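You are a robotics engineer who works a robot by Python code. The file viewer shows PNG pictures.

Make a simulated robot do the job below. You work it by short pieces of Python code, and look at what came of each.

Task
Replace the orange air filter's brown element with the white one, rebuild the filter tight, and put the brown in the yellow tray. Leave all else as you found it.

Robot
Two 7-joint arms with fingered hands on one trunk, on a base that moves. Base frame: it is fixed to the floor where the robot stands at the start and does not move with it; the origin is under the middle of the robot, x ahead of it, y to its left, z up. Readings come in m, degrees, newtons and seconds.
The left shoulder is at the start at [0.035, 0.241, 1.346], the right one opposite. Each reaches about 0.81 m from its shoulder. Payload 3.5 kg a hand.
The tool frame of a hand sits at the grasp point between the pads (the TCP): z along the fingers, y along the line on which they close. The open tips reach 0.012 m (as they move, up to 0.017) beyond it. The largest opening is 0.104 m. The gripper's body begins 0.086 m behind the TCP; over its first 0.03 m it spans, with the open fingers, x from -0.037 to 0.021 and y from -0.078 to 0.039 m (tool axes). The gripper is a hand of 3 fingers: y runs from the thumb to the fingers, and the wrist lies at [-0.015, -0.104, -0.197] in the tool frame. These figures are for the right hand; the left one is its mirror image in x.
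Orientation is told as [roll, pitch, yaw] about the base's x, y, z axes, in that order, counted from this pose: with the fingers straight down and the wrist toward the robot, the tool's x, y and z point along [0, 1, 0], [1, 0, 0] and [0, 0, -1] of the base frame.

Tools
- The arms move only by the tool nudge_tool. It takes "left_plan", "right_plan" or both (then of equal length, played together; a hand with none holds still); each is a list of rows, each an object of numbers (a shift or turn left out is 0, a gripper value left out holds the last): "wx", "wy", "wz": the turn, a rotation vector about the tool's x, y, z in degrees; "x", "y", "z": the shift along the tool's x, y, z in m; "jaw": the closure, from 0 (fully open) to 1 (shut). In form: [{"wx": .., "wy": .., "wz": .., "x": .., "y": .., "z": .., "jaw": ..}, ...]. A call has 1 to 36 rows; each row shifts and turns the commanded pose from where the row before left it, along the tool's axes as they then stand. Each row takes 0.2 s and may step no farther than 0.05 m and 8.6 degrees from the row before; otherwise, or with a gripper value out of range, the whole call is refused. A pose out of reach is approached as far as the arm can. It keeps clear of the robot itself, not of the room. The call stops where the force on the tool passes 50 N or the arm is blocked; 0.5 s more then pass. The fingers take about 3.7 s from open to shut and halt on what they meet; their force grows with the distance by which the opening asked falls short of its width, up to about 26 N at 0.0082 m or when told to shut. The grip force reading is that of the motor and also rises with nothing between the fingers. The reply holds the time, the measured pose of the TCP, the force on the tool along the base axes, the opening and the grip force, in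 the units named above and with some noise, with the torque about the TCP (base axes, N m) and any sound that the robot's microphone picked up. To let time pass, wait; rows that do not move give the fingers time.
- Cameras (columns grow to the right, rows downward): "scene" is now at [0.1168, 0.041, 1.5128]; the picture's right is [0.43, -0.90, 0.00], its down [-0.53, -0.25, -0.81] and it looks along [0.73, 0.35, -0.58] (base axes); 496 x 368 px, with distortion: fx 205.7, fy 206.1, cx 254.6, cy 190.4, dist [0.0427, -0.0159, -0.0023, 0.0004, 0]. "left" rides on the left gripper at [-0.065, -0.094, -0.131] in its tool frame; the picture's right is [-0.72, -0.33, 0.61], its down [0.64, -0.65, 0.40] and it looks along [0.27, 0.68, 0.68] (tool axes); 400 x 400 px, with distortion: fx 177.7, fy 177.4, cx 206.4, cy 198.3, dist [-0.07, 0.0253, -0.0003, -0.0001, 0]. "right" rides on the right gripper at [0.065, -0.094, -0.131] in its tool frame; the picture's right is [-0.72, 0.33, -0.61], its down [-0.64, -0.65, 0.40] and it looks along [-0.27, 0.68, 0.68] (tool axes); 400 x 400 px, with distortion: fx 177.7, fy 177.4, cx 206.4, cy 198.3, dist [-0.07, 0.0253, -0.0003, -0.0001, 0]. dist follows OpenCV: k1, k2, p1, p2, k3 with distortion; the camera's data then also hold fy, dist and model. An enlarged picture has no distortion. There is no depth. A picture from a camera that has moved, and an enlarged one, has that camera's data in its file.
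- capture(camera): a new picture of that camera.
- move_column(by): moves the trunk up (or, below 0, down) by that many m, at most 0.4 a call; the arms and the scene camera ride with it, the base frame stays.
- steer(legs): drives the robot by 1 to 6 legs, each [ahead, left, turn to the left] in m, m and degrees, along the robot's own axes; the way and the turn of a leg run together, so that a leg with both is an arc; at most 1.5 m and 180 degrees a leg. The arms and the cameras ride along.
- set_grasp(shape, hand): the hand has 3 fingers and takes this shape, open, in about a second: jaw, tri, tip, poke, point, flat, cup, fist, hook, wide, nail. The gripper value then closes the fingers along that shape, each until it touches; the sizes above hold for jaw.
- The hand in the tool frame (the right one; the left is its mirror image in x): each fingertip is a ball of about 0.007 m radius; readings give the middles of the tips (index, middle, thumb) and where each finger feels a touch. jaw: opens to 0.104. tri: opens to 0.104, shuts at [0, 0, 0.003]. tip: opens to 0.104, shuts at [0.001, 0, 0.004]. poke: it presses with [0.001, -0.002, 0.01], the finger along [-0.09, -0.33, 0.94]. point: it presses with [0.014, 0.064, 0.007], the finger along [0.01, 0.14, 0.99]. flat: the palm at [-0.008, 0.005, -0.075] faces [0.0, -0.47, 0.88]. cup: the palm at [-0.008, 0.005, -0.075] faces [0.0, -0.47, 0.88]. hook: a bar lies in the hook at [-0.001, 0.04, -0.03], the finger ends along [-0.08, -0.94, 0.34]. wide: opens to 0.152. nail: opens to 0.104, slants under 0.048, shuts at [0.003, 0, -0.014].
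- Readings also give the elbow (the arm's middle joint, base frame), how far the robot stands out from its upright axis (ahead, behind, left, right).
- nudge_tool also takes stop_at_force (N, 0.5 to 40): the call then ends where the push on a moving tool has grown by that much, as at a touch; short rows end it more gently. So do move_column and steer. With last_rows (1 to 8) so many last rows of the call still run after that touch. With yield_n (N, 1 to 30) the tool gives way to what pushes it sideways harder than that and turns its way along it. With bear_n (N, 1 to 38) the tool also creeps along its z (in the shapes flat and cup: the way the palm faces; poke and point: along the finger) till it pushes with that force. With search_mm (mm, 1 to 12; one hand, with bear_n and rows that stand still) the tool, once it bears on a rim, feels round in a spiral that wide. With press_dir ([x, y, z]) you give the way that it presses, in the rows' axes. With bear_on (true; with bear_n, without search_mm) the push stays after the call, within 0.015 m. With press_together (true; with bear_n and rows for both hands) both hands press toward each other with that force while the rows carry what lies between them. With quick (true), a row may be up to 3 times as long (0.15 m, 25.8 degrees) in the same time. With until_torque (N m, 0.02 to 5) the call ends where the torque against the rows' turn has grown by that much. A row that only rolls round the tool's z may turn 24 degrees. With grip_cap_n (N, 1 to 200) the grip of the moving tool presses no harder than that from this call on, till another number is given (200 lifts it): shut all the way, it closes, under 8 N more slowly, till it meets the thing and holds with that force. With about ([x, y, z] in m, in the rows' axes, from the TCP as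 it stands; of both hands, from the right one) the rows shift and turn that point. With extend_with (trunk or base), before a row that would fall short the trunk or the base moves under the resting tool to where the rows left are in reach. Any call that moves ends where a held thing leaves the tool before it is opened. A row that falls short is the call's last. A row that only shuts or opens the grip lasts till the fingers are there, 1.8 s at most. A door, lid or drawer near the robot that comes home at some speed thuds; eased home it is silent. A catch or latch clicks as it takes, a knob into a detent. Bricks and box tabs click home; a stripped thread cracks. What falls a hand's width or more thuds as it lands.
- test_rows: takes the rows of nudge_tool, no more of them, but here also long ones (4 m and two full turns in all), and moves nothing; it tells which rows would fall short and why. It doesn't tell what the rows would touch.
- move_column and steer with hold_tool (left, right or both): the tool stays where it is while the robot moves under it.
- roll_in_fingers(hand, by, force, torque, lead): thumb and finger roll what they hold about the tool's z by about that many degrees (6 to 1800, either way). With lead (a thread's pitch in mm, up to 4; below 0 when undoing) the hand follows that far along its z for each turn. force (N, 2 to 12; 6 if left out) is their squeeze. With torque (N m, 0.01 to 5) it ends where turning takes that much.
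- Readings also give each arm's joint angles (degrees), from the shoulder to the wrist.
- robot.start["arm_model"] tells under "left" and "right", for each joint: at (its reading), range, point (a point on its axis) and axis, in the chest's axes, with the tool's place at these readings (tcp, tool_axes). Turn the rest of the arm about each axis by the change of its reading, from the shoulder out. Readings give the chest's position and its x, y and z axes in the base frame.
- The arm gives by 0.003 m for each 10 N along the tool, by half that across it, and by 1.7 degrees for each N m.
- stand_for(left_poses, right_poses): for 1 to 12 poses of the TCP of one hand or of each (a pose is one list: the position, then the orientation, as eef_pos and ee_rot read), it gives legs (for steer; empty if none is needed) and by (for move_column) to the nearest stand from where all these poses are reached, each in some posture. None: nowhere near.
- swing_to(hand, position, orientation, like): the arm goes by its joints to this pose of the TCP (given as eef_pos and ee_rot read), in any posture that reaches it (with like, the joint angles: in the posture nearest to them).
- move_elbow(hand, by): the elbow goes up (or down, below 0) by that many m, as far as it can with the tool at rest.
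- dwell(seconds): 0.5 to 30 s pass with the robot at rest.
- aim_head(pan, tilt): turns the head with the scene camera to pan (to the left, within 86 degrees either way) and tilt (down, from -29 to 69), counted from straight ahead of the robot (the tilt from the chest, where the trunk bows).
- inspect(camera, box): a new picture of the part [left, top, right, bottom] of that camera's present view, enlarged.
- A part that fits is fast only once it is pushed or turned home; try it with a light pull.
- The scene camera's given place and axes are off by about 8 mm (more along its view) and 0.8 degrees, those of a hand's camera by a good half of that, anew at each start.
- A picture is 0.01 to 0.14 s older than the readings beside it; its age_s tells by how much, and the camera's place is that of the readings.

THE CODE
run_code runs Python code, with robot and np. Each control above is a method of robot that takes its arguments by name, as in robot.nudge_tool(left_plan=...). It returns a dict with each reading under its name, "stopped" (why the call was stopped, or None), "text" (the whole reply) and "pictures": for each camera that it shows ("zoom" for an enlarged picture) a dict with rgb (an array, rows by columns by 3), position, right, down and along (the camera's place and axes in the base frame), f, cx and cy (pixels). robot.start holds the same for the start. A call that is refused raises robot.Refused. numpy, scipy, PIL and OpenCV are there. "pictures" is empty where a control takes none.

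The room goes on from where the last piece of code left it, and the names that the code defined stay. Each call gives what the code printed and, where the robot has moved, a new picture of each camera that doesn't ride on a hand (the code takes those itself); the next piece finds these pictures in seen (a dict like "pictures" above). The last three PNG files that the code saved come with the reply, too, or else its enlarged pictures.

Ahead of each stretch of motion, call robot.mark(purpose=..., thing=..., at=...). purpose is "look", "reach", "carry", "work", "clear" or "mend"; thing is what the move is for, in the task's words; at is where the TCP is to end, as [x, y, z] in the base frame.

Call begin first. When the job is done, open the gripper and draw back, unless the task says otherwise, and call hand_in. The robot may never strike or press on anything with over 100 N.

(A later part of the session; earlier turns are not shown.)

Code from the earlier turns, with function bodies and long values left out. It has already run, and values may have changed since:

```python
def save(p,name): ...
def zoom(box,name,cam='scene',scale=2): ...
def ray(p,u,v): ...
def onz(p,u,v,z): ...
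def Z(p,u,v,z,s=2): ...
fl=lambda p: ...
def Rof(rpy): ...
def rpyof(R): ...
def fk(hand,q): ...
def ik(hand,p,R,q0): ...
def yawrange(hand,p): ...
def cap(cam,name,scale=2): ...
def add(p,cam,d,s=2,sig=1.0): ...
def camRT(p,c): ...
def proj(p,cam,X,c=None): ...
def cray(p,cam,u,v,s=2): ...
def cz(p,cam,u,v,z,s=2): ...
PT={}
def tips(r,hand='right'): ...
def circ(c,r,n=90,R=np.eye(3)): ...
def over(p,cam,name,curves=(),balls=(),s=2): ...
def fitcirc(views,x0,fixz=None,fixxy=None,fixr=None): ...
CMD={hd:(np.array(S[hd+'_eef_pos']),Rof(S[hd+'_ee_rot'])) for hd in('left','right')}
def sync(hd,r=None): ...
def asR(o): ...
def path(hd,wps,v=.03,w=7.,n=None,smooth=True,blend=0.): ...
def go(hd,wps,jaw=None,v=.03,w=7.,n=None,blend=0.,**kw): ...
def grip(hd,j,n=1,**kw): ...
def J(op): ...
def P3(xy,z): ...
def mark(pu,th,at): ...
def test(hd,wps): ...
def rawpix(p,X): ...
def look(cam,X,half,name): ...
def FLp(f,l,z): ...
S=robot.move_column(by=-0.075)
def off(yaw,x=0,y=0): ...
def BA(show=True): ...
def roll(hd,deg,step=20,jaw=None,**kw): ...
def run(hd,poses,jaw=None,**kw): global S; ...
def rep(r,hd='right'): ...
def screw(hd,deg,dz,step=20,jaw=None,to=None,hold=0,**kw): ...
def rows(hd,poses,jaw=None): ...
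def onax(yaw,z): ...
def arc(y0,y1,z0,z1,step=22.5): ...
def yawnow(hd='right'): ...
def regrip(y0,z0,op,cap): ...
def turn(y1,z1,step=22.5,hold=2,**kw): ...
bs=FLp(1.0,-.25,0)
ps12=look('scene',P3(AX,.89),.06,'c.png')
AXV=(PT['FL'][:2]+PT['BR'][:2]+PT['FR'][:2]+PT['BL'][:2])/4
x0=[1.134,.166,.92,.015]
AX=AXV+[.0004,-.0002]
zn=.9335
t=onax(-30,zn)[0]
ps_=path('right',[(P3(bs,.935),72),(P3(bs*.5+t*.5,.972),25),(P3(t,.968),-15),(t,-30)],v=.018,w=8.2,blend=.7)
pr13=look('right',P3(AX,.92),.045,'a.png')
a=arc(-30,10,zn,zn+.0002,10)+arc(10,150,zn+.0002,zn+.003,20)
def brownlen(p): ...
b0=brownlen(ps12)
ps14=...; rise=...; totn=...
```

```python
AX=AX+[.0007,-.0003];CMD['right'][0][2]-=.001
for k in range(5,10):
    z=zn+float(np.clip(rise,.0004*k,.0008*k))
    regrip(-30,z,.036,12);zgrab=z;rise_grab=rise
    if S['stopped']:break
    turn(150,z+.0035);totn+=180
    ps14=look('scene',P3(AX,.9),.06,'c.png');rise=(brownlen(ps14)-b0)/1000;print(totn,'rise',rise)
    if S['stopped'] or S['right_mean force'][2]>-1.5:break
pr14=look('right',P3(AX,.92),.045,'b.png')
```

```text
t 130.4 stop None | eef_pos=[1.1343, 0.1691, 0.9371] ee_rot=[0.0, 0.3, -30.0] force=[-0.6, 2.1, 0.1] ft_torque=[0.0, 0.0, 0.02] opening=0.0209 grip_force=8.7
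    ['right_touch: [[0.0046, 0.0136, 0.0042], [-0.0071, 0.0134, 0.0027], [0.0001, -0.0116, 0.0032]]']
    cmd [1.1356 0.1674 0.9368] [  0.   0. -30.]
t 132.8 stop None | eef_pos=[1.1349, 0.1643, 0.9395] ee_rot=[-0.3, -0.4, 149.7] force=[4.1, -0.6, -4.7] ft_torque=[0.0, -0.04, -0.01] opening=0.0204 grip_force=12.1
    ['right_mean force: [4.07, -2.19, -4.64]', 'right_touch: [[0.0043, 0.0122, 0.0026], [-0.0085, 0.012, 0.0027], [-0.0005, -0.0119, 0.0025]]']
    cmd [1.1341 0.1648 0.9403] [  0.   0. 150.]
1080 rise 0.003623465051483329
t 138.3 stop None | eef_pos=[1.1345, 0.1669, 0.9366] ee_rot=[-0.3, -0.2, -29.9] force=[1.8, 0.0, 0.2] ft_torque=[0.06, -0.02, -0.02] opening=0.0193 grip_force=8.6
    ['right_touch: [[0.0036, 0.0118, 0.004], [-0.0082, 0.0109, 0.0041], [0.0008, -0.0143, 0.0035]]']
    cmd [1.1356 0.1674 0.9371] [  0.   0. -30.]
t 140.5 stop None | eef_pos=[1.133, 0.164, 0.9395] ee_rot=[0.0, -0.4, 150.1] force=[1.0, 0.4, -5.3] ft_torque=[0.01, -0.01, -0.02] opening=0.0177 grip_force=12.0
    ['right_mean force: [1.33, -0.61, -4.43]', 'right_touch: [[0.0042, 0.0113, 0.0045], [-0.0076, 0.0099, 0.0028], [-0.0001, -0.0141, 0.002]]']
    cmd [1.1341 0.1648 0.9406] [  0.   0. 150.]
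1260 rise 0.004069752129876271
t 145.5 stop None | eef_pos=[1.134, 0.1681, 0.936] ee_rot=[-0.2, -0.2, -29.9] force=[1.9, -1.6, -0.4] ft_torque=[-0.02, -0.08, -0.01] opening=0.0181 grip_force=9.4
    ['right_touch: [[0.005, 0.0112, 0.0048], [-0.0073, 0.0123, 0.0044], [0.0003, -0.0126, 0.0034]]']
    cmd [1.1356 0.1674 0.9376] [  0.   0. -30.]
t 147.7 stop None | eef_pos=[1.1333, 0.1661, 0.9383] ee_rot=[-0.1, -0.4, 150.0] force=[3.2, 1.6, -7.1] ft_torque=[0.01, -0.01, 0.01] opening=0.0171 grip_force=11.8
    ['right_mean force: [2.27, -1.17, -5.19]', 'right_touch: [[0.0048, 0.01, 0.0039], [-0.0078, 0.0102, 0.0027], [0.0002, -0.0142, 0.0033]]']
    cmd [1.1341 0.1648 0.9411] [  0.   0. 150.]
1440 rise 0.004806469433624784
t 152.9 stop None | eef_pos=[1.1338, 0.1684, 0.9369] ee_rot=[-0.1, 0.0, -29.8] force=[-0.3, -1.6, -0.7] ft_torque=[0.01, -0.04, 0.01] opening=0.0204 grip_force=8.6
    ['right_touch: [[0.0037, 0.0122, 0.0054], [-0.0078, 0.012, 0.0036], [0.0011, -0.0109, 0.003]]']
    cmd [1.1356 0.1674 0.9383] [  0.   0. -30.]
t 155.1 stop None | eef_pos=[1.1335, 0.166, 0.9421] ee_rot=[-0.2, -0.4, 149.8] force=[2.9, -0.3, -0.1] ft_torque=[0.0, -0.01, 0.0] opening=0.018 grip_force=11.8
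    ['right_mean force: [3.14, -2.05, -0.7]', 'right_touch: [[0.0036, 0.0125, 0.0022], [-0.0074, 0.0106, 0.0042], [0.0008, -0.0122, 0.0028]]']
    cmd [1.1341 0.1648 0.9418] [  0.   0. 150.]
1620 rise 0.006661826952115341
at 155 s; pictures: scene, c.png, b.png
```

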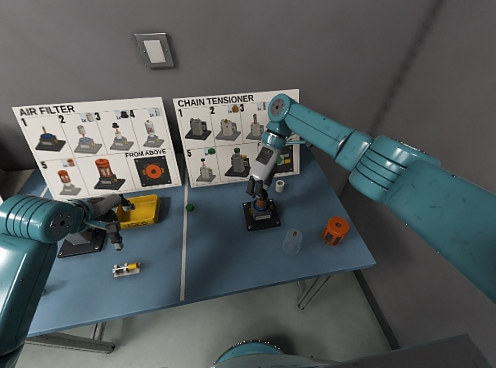

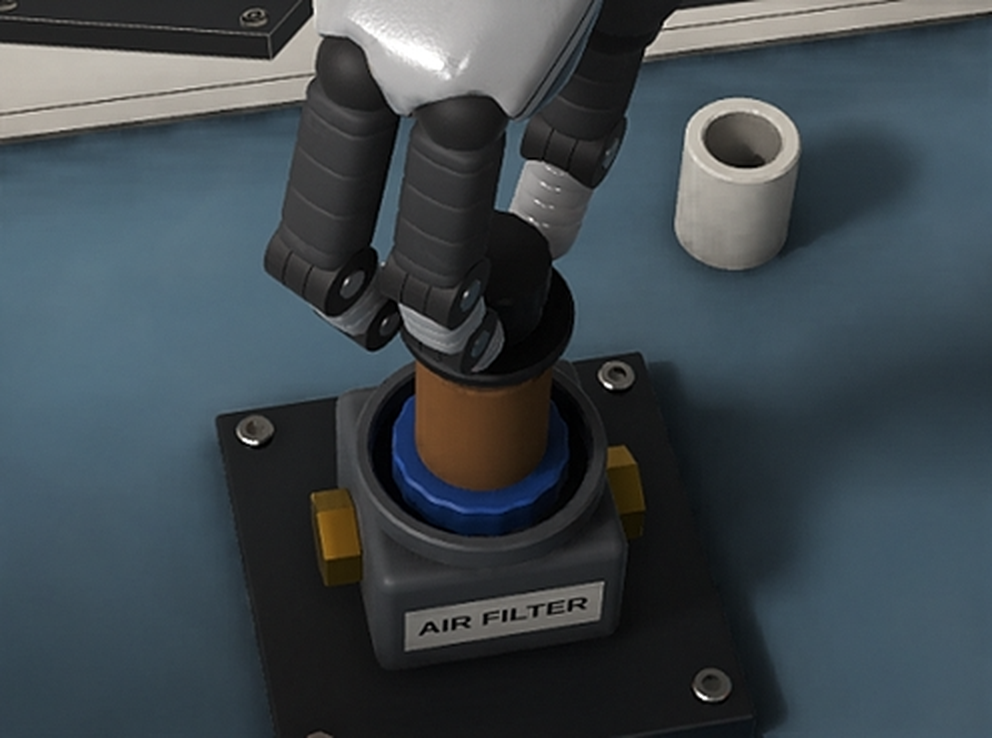

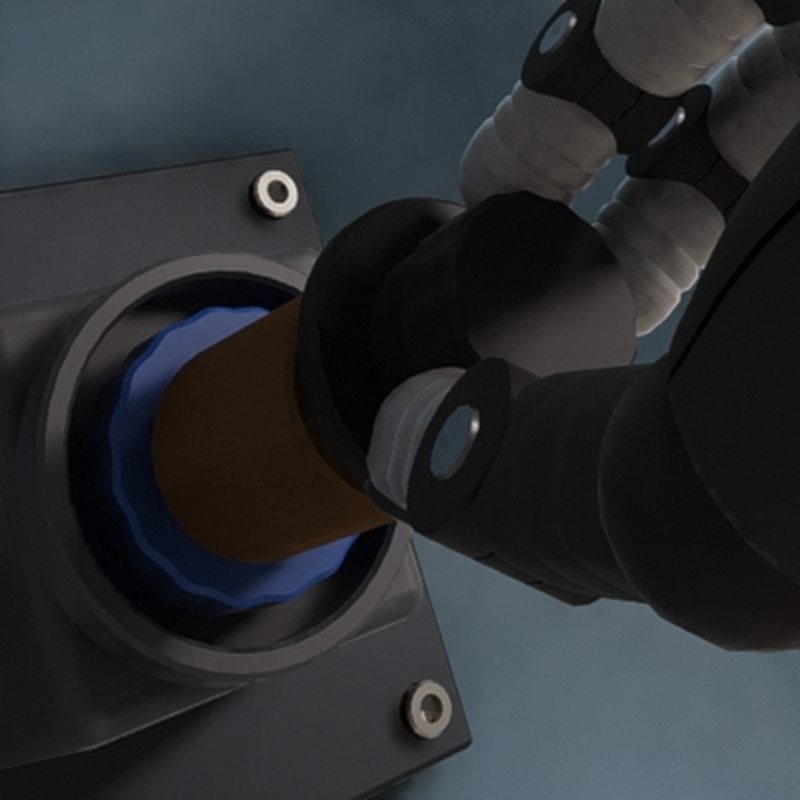

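```python
ns=FLp(1.11,-.325,0)
mark('carry','black nut of the air filter',P3(ns,.84))
p=CMD['right'][0]+[.0008,-.0005,0]
go('right',[(P3(p,.945),150),(P3(p,.968),150)],v=.005,stop_at_force=6)
pr15=look('right',P3(AX,.935),.05,'a.png');st15=S;ps15=look('scene',P3(AX,.91),.06,'c.png')
if not S['stopped']:
    go('right',[(P3(ns*.65+P3(AX,0)*.35,.968),115),(P3(ns,.92),88),(P3(ns,.853),80)],v=.026,w=8,blend=1)
    go('right',[(P3(ns,.832),80)],v=.003,stop_at_force=2.5)
    N_set=(CMD['right'][0].copy(),np.array(S['right_eef_pos']))
    pr16=look('right',P3(ns,.83),.045,'b.png');ps16=look('scene',P3(AX*.6+ns[:2]*.4,.87),.09,'c.png')
```

```text
t 156.8 stop None | eef_pos=[1.134, 0.165, 0.9666] ee_rot=[0.0, 0.0, 149.6] force=[0.4, -0.1, -0.5] ft_torque=[-0.01, 0.0, -0.01] opening=0.0196 grip_force=8.1
    ['right_touch: [[0.004, 0.0129, 0.0032], [-0.0083, 0.0127, 0.0035], [0.0009, -0.0116, 0.0036]]']
    cmd [1.1349 0.1643 0.968 ] [  0.   0. 150.]
t 159.6 stop None | eef_pos=[1.1536, 0.0291, 0.8534] ee_rot=[0.0, -0.3, 80.0] force=[0.3, -0.7, -0.2] ft_torque=[-0.01, 0.03, 0.0] opening=0.0196 grip_force=8.6
    ['right_touch: [[0.0038, 0.0133, 0.0039], [-0.0078, 0.0121, 0.0038], [0.0015, -0.0121, 0.0033]]']
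    cmd [1.1563 0.0283 0.853 ] [ 0.  0. 80.]
t 161.2 stop stopped in row 6 (right hand): the force on the tool changed by as much as was asked; the commanded pose now lies on the row's line, as far along as the tool got | eef_pos=[1.1552, 0.0317, 0.8422] ee_rot=[-0.1, -0.2, 80.0] force=[-0.1, -1.0, 1.0] ft_torque=[-0.02, -0.02, 0.0] opening=0.0196 grip_force=9.7
    ['right_touch: [[0.0033, 0.0125, 0.0034], [-0.0079, 0.0124, 0.0039], [-0.0005, -0.0128, 0.0038]]']
    cmd [1.1563 0.0283 0.8422] [ 0.  0. 80.]
at 161 s; pictures: scene, a.png, b.png, c.png
```

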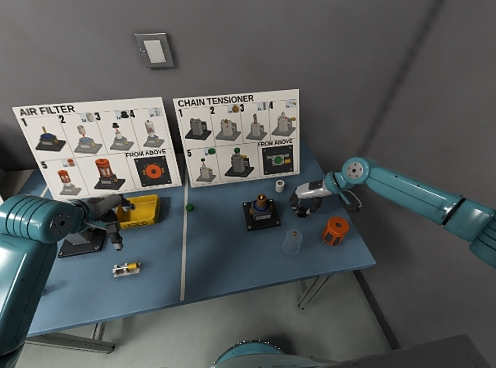

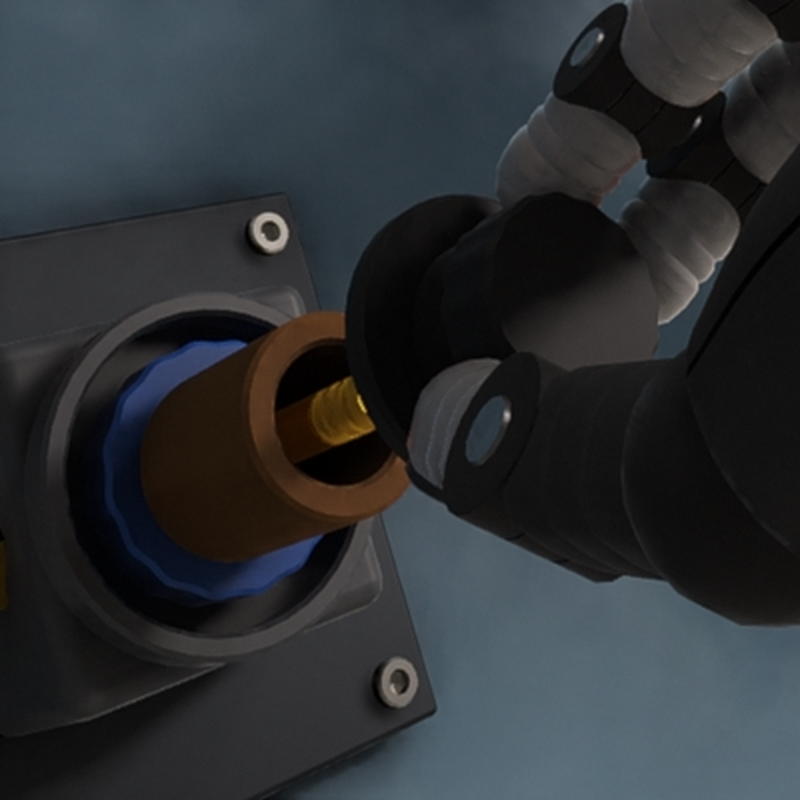

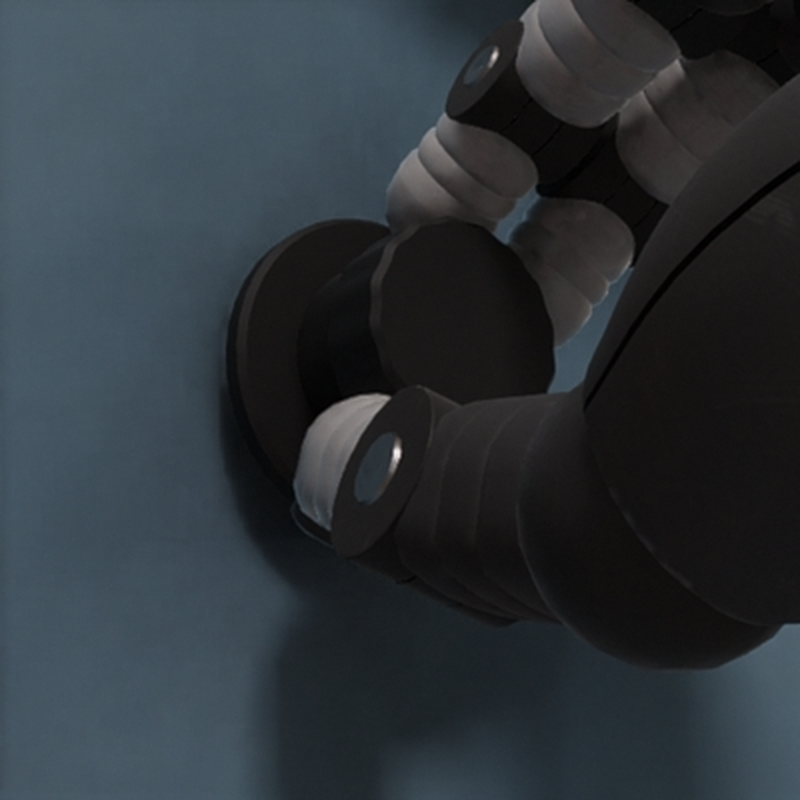

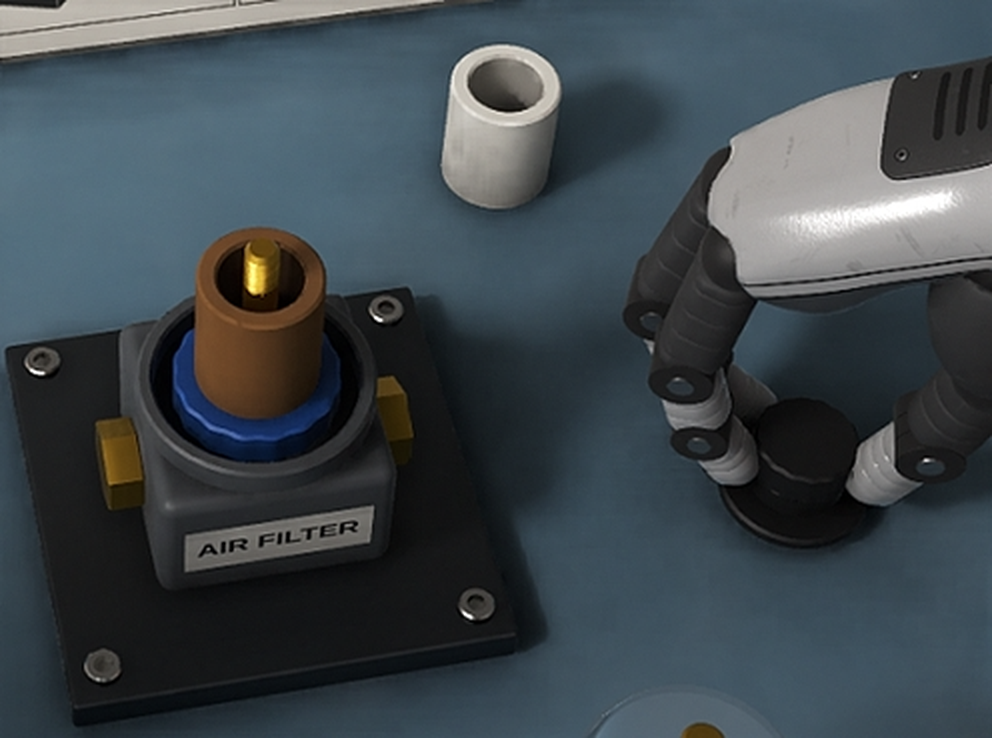

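```python
print('brown top',fitcirc([(ps16,'scene',[(196,277),(262,228),(327,277),(261,326)])],x0,fixxy=AXV))
print('stud top',fitcirc([(ps16,'scene',[(248,249),(262,238),(276,249),(262,260)])],[1.134,.166,.92,.003],fixxy=AXV))
pt=look('scene',FLp(1.19,.23,.84),.13,'a.png')
plt_=look('left',FLp(1.19,.215,.84),.1,'b.png')
test('left',[(FLp(1.1,.1,.98),0),(P3(AXV,.97),-35),(P3(AXV,.905),-35),(P3(AXV,.97),-35),(FLp(1.19,.215,.95),-25),(FLp(1.19,.215,.848),-25)])
test('right',[(P3(ns,.89),75),(P3(PT['white'],.89),55),(P3(PT['white'],.845),55)])
print(S['left_eef_pos'],S['left_ee_rot'],CMD['left'][0])
```

```text
brown top (array([1.1337, 0.1666, 0.913 , 0.0147]), np.float64(0.357597411496444))
stud top (array([1.1337, 0.1666, 0.923 , 0.0032]), np.float64(0.2156344883230423))
every row is in reach
left fingertips at the last pose, as now bent (base frame): [[1.119, 0.536, 0.843], [1.127, 0.551, 0.842], [1.016, 0.591, 0.844]]
every row is in reach
right fingertips at the last pose, as now bent (base frame): [[1.259, 0.129, 0.842], [1.271, 0.118, 0.841], [1.243, 0.097, 0.842]]
[0.985, 0.5137, 0.9245] [0.0, 0.0, 17.3] [0.9843 0.5137 0.9264]
at 161 s; pictures: scene, a.png, b.png
```

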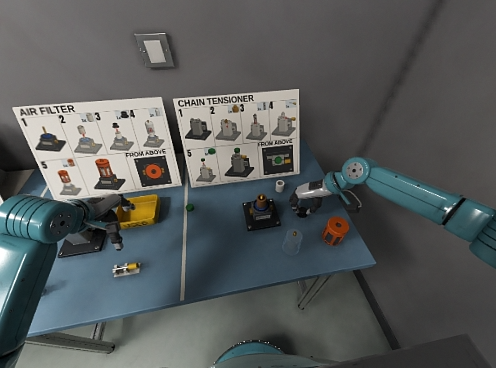

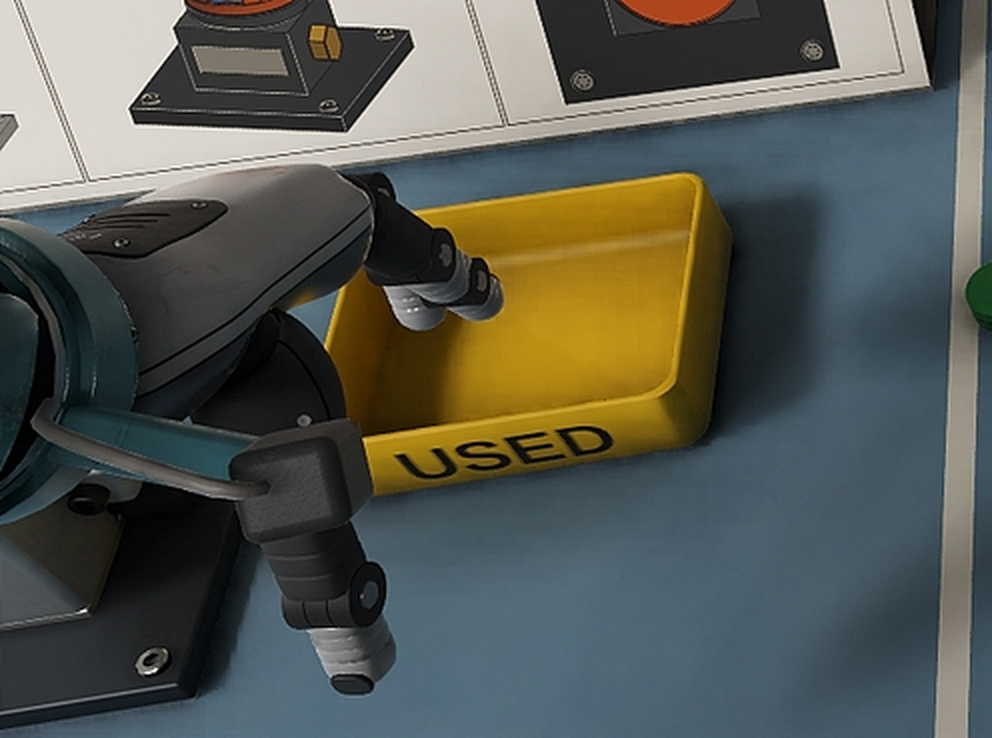

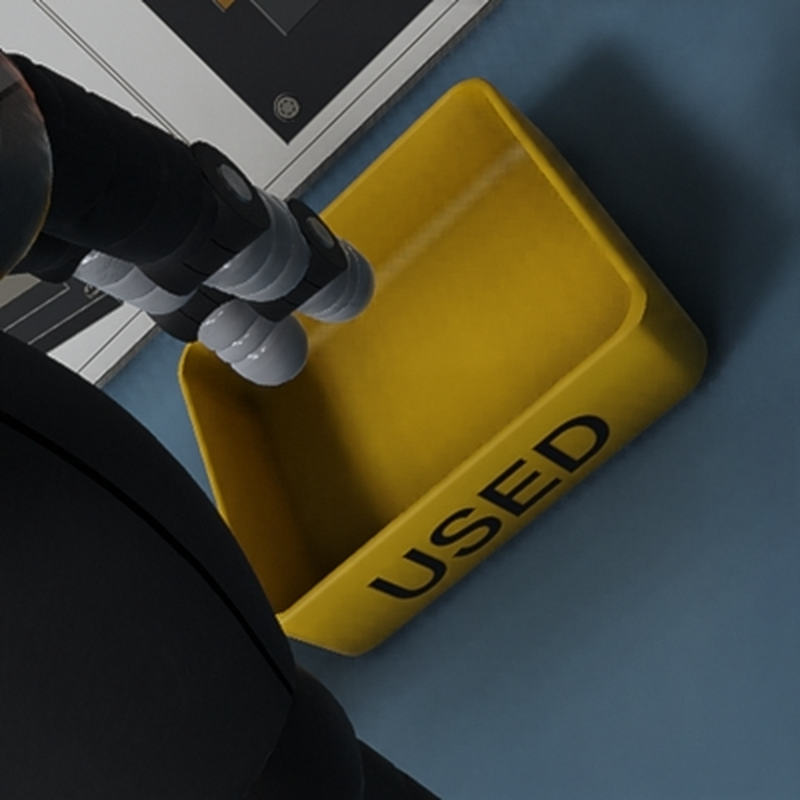

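```python
for z in(.85,.855):
    print(z,[fl(cz(pt,'scene',*q,z)) for q in((697,176),(668,392))],[fl(cz(plt_,'left',*q,z)) for q in((470,78),(645,308),(182,355),(275,630))])
CMD['left']=(np.array([.9849,.5133,.925]),Rof([0,0,17.3]))
def run2(pl_,pr_,jl=None,jr=None,**kw):
    global S
    S=robot.nudge_tool(left_plan=rows('left',pl_,jl),right_plan=rows('right',pr_,jr),**kw)
    if S['stopped']:sync('left');sync('right')
    else:CMD['left']=pl_[-1];CMD['right']=pr_[-1]
    for hd in('left','right'):rep(S,hd);print('    cmd',CMD[hd][0])
mark('clear','black nut of the air filter',P3(ns,.88))
grip('right',J(.046))
YL=-15
tl=AXV+off(YL,-.0015)
mark('reach','brown element',P3(tl,.906))
n=14
run2(path('left',[(FLp(1.105,.08,.965),5),(P3(tl+[-.01,.03],.965),YL+3),(P3(tl,.945),YL)],n=n,blend=.8),
     path('right',[(P3(ns,.882),80),([1.235,.03,.895],55)],n=n,blend=.5,v=.015),J(.05),J(.05))
pl17=look('left',P3(AXV,.89),.085,'a.png');ps17=look('scene',P3(AXV*.6+ns[:2]*.4,.89),.1,'b.png');st17=S
over(pl17,'left','a.png',[circ(P3(AXV,.913),.015)],tips(S,'left'))
print({k:proj(pl17,'left',PT[k])*2+.5 for k in('FL','FR','BL','BR','white')})
```

```text
0.85 [array([1.2547, 0.1565, 0.85  ]), array([1.1587, 0.1546, 0.85  ])] [array([1.2541, 0.1513, 0.85  ]), array([1.1563, 0.1508, 0.85  ]), array([1.2532, 0.2685, 0.85  ]), array([1.1537, 0.2672, 0.85  ])]
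0.855 [array([1.2502, 0.1543, 0.855 ]), array([1.155 , 0.1524, 0.855 ])] [array([1.2479, 0.1507, 0.855 ]), array([1.1525, 0.1502, 0.855 ]), array([1.2471, 0.2651, 0.855 ]), array([1.1499, 0.2638, 0.855 ])]
t 162.6 stop None | eef_pos=[1.1552, 0.0319, 0.8419] ee_rot=[-0.1, -0.3, 80.0] force=[-0.1, -0.4, -0.8] ft_torque=[-0.01, 0.03, 0.0] opening=0.0445 grip_force=0.1
    ['right_mean force: [-0.06, -0.13, 0.26]']
    cmd [1.1563 0.0283 0.8422] [ 0.  0. 80.]
t 165.9 stop None | eef_pos=[1.1323, 0.1637, 0.9455] ee_rot=[0.3, 0.0, -15.1] force=[0.1, -0.4, 0.8] ft_torque=[0.02, 0.02, 0.0] opening=0.0497 grip_force=0.1
    cmd [1.1334 0.1651 0.945 ]
t 165.9 stop None | eef_pos=[1.2339, 0.0308, 0.8951] ee_rot=[0.1, -0.2, 55.1] force=[0.1, -0.2, 0.6] ft_torque=[0.01, 0.01, -0.03] opening=0.0489 grip_force=0.1
    cmd [1.235 0.03  0.895]
{'FL': array([612.6711, 729.2381]), 'FR': array([756.1169, 340.983 ]), 'BL': array([312.2864, 525.8904]), 'BR': array([436.329, 235.188]), 'white': array([330.6285,  49.1183])}
at 166 s; pictures: scene, b.png, a.png
```

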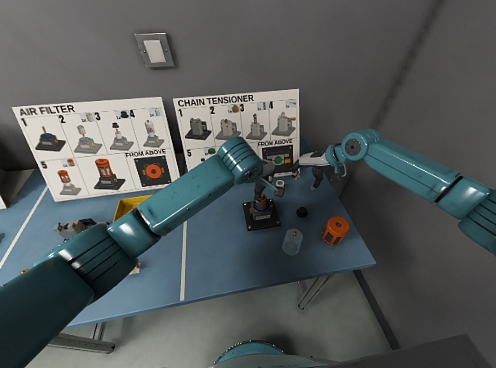

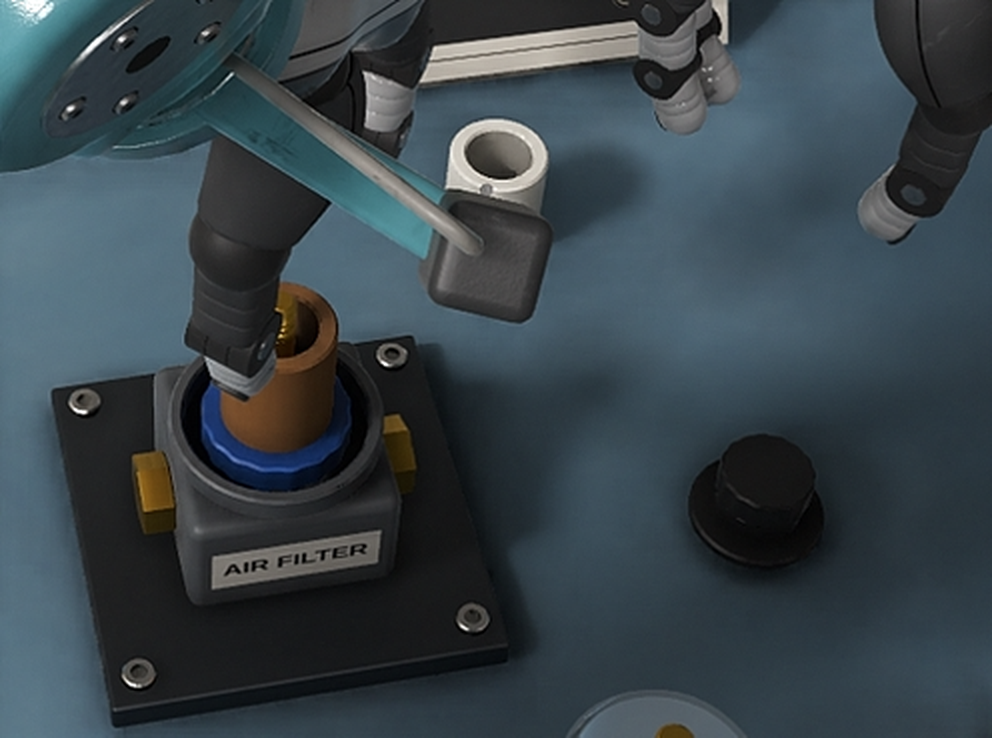

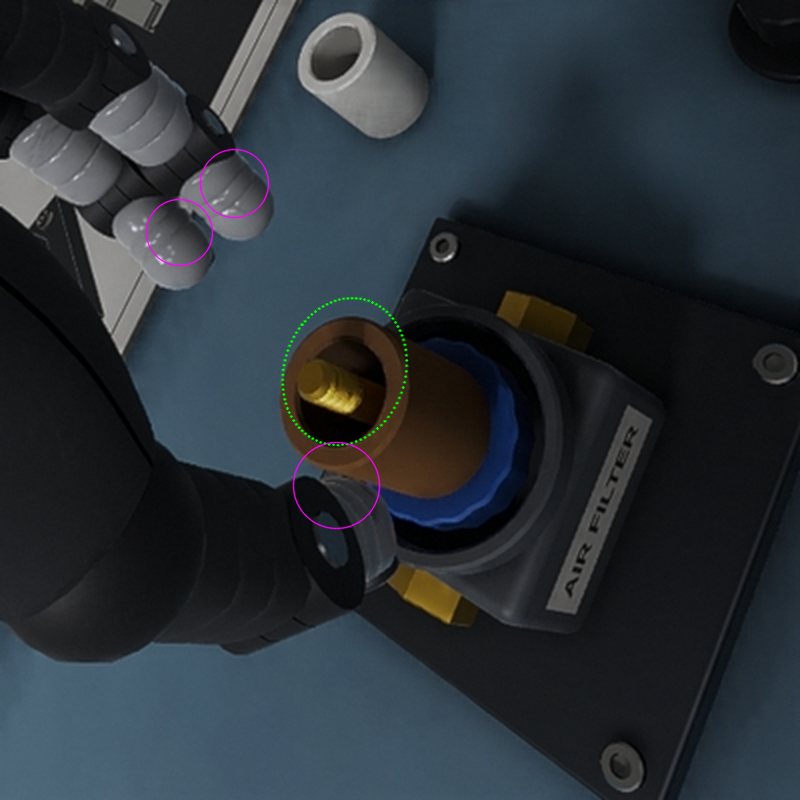

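```python
add(pl17,'left',dict(FL=(622,767),FR=(774,363),BR=(443,247),white=(337,53)))
tl=tl+[.0008,.0008]
go('left',[(P3(tl,.905),YL)],v=.012)
grip('left',1,grip_cap_n=10)
mark('carry','brown element',FLp(1.2,.21,.85))
go('left',[(P3(tl,.915),YL)],v=.005,stop_at_force=7)
if not S['stopped']: go('left',[(P3(tl,.963),YL)],v=.014)
pl18=look('left',P3(AXV,.92),.07,'a.png');ps18=look('scene',P3(AXV,.91),.07,'b.png');pr18=look('right',P3(AXV,.9),.07,'c.png')
```

```text
t 167.2 stop None | eef_pos=[1.1334, 0.1655, 0.9042] ee_rot=[0.2, -0.1, -15.1] force=[0.0, -0.2, -0.2] ft_torque=[-0.01, 0.02, 0.0] opening=0.0497 grip_force=0.1
    cmd [1.1342 0.1659 0.905 ] [  0.   0. -15.]
t 169.1 stop None | eef_pos=[1.1333, 0.1655, 0.9042] ee_rot=[0.2, -0.1, -15.0] force=[1.1, 0.9, -0.7] ft_torque=[-0.02, -0.04, 0.0] opening=0.0216 grip_force=9.5
    ['left_mean force: [0.42, -0.22, 0.24]', 'left_touch: [[-0.004, 0.0135, 0.0037], [0.0091, 0.0124, 0.0045], [-0.0001, -0.0146, 0.003]]']
    cmd [1.1342 0.1659 0.905 ] [  0.   0. -15.]
t 170.1 stop None | eef_pos=[1.1322, 0.1654, 0.9152] ee_rot=[0.2, -0.1, -15.0] force=[0.1, -0.3, -0.4] ft_torque=[0.02, -0.02, -0.02] opening=0.0208 grip_force=10.4
    ['left_touch: [[-0.0042, 0.0115, 0.003], [0.0086, 0.013, 0.0036], [0.0003, -0.0153, 0.0028]]']
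    cmd [1.1342 0.1659 0.915 ] [  0.   0. -15.]
t 171.6 stop None | eef_pos=[1.135, 0.1659, 0.9634] ee_rot=[0.2, -0.1, -15.0] force=[0.0, -0.1, 0.4] ft_torque=[0.01, -0.01, -0.02] opening=0.0208 grip_force=10.2
    ['left_touch: [[-0.0037, 0.0122, 0.0038], [0.0091, 0.0132, 0.0044], [0.0004, -0.015, 0.0035]]']
    cmd [1.1342 0.1659 0.963 ] [  0.   0. -15.]
at 172 s; pictures: scene, a.png, b.png, c.png
```

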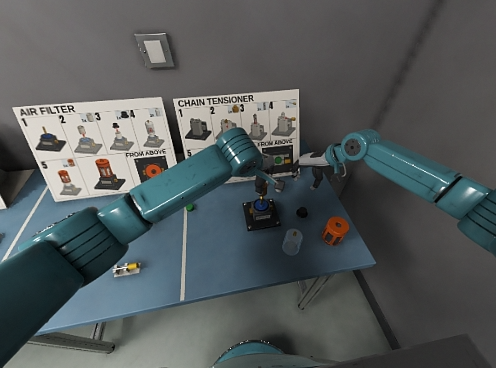

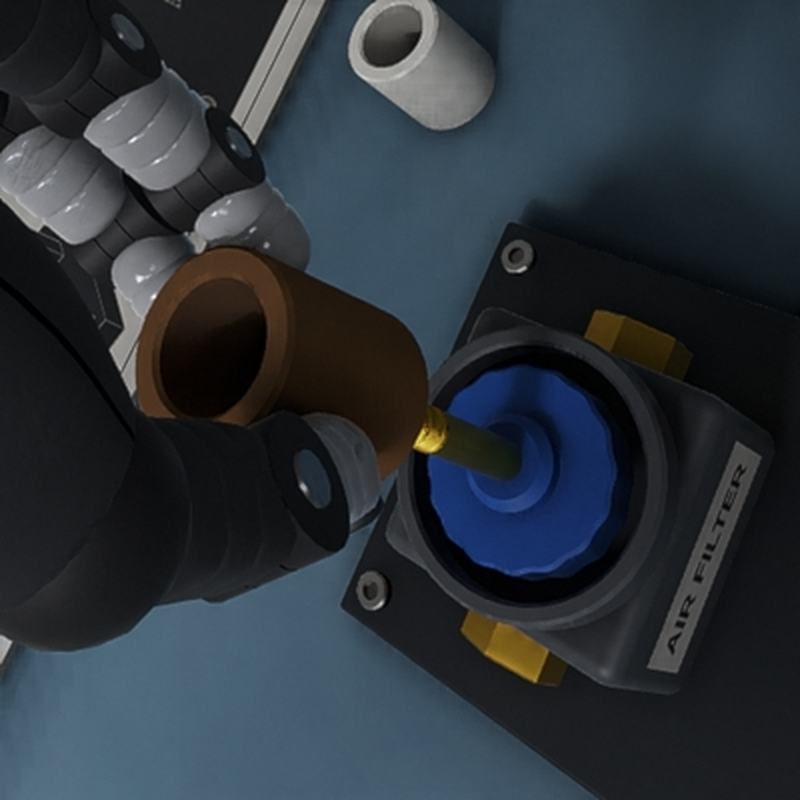

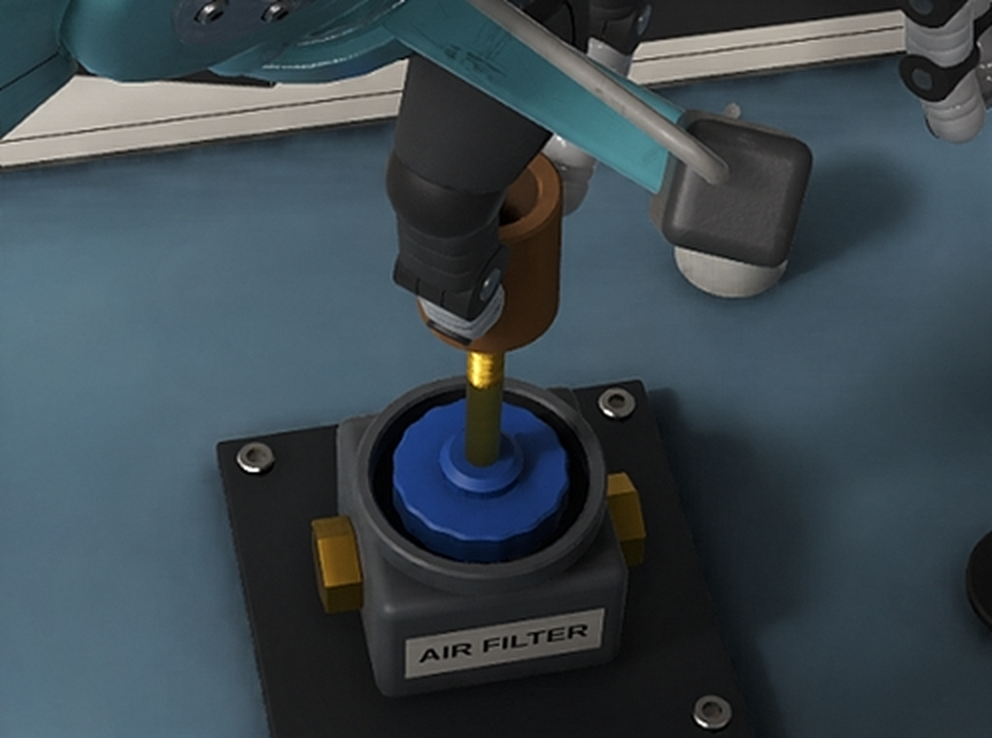

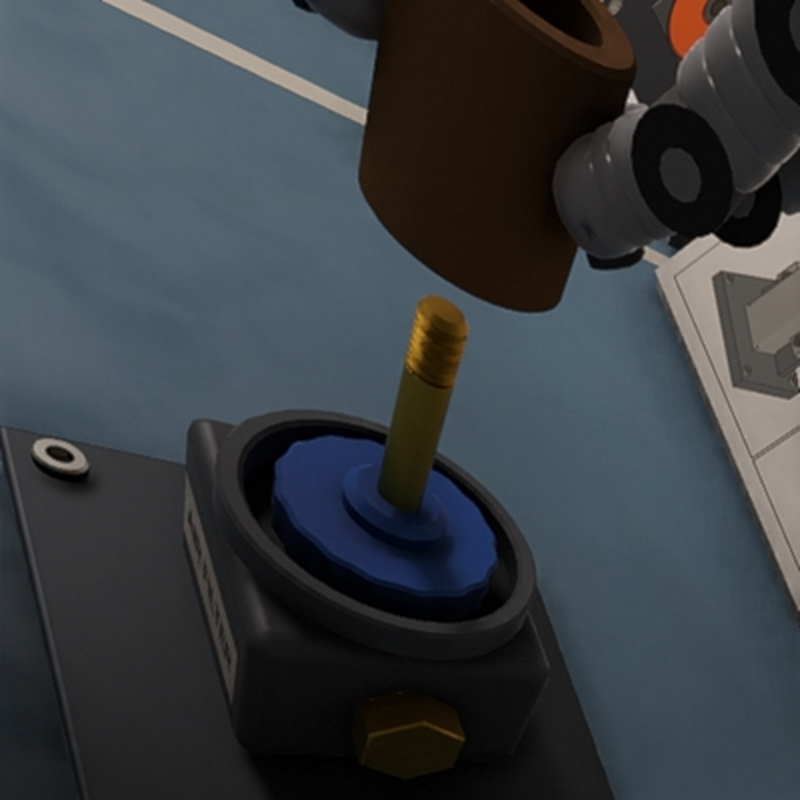

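```python
tr=FLp(1.202,.211,0);YW=55
tw=PT['white'][:2]+off(YW,.0015)
n=15
pR=path('right',[(P3(tw,.888),YW),(P3(tw,.872),YW)],n=n-3,blend=.3)
run2(path('left',[(P3(tr*.8+P3(tl,0)*.2,.955),-25),(P3(tr,.905),-25),(P3(tr,.861),-25)],n=n,blend=1),[CMD['right']]*3+pR)
go('left',[(P3(tr,.84),-25)],v=.003,stop_at_force=2.5)
pl19=look('left',P3(tr,.84),.08,'a.png');pr19=look('right',P3(PT['white'],.85),.05,'b.png');ps19=look('scene',P3(tr,.85),.1,'c.png')
over(pr19,'right','b.png',[circ(PT['white'],.015)],tips(S))
```

```text
t 175.0 stop None | eef_pos=[1.0829, 0.5665, 0.8607] ee_rot=[-0.1, -0.1, -25.1] force=[0.3, -0.8, 0.2] ft_torque=[-0.02, -0.01, -0.03] opening=0.0201 grip_force=9.8
    ['left_touch: [[-0.0041, 0.0126, 0.0033], [0.0078, 0.0128, 0.004], [0.0003, -0.0143, 0.0028]]']
    cmd [1.0808 0.5668 0.861 ]
t 175.0 stop None | eef_pos=[1.2534, 0.1138, 0.8715] ee_rot=[0.1, -0.1, 55.2] force=[0.3, 0.8, 0.3] ft_torque=[-0.03, 0.03, -0.03] opening=0.0489 grip_force=0.1
    cmd [1.2543 0.1117 0.872 ]
t 176.8 stop stopped in row 6 (left hand): the force on the tool changed by as much as was asked; the commanded pose now lies on the row's line, as far along as the tool got | eef_pos=[1.0816, 0.5652, 0.8501] ee_rot=[0.0, 0.0, -25.1] force=[-0.7, -0.1, 1.0] ft_torque=[0.01, -0.03, -0.01] opening=0.0202 grip_force=9.7
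    ['left_touch: [[-0.0036, 0.0133, 0.0037], [0.0084, 0.0129, 0.0041], [0.0, -0.0149, 0.0027]]']
    cmd [1.0808 0.5668 0.8501] [  0.   0. -25.]
at 177 s; pictures: scene, a.png, c.png, b.png
```

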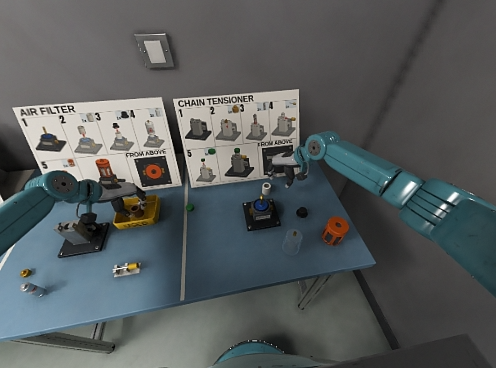

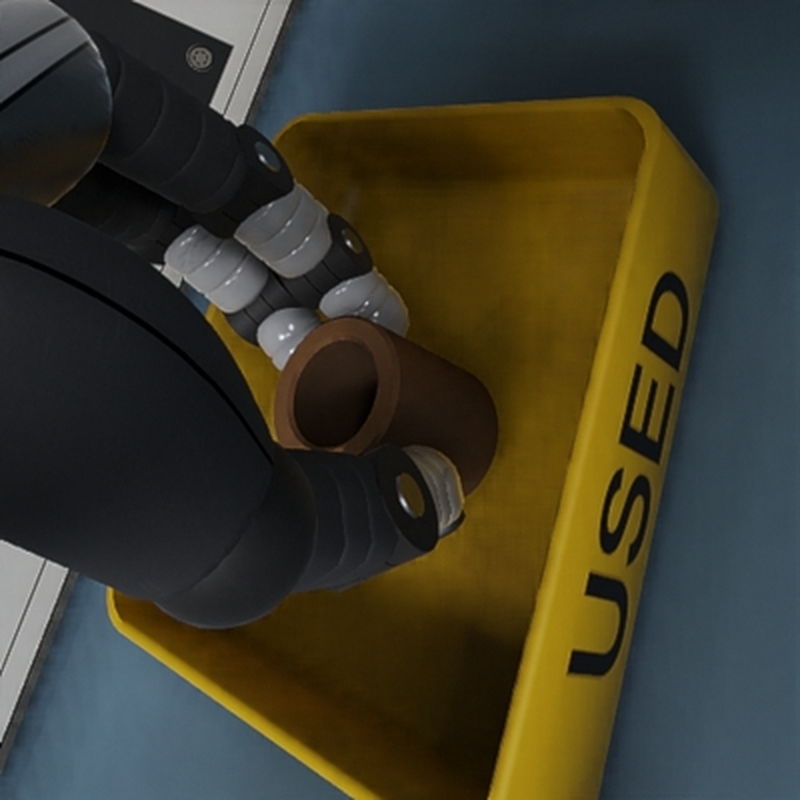

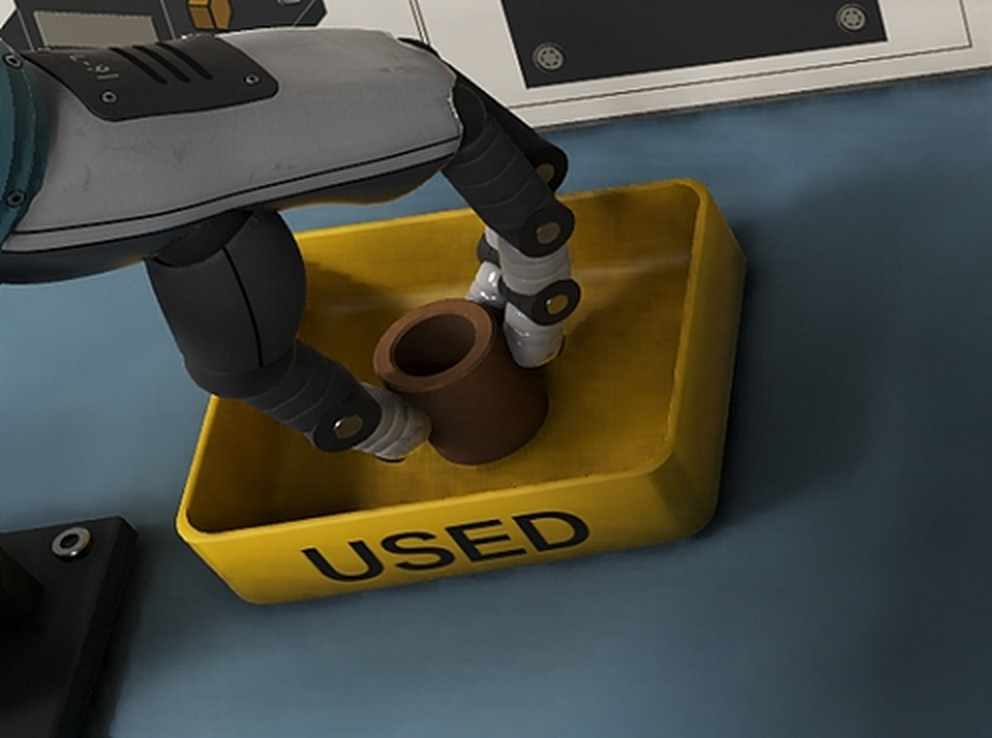

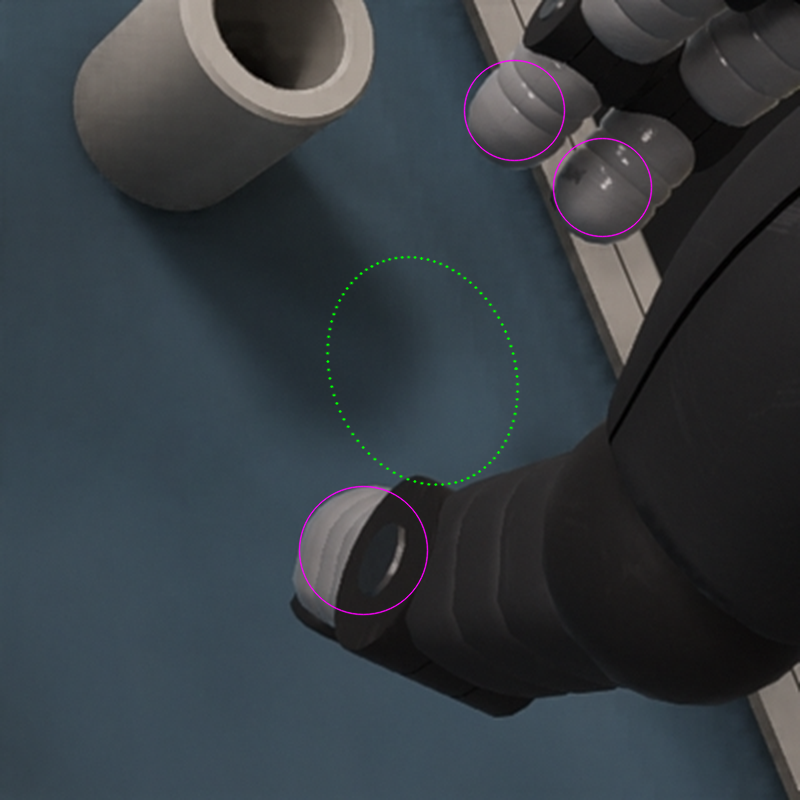

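```python
w0=cz(pr19,'right',278,15,.8543);print(w0,fl(w0))
pr20=look('right',w0,.05,'a.png');ps20=look('scene',w0,.06,'b.png');ps20b=look('scene',FLp(1.08,-.29,.85),.14,'c.png')
```

```text
[1.2378 0.1592 0.8543] [ 1.2275 -0.2251  0.8543]
at 177 s; pictures: a.png, b.png, c.png
```

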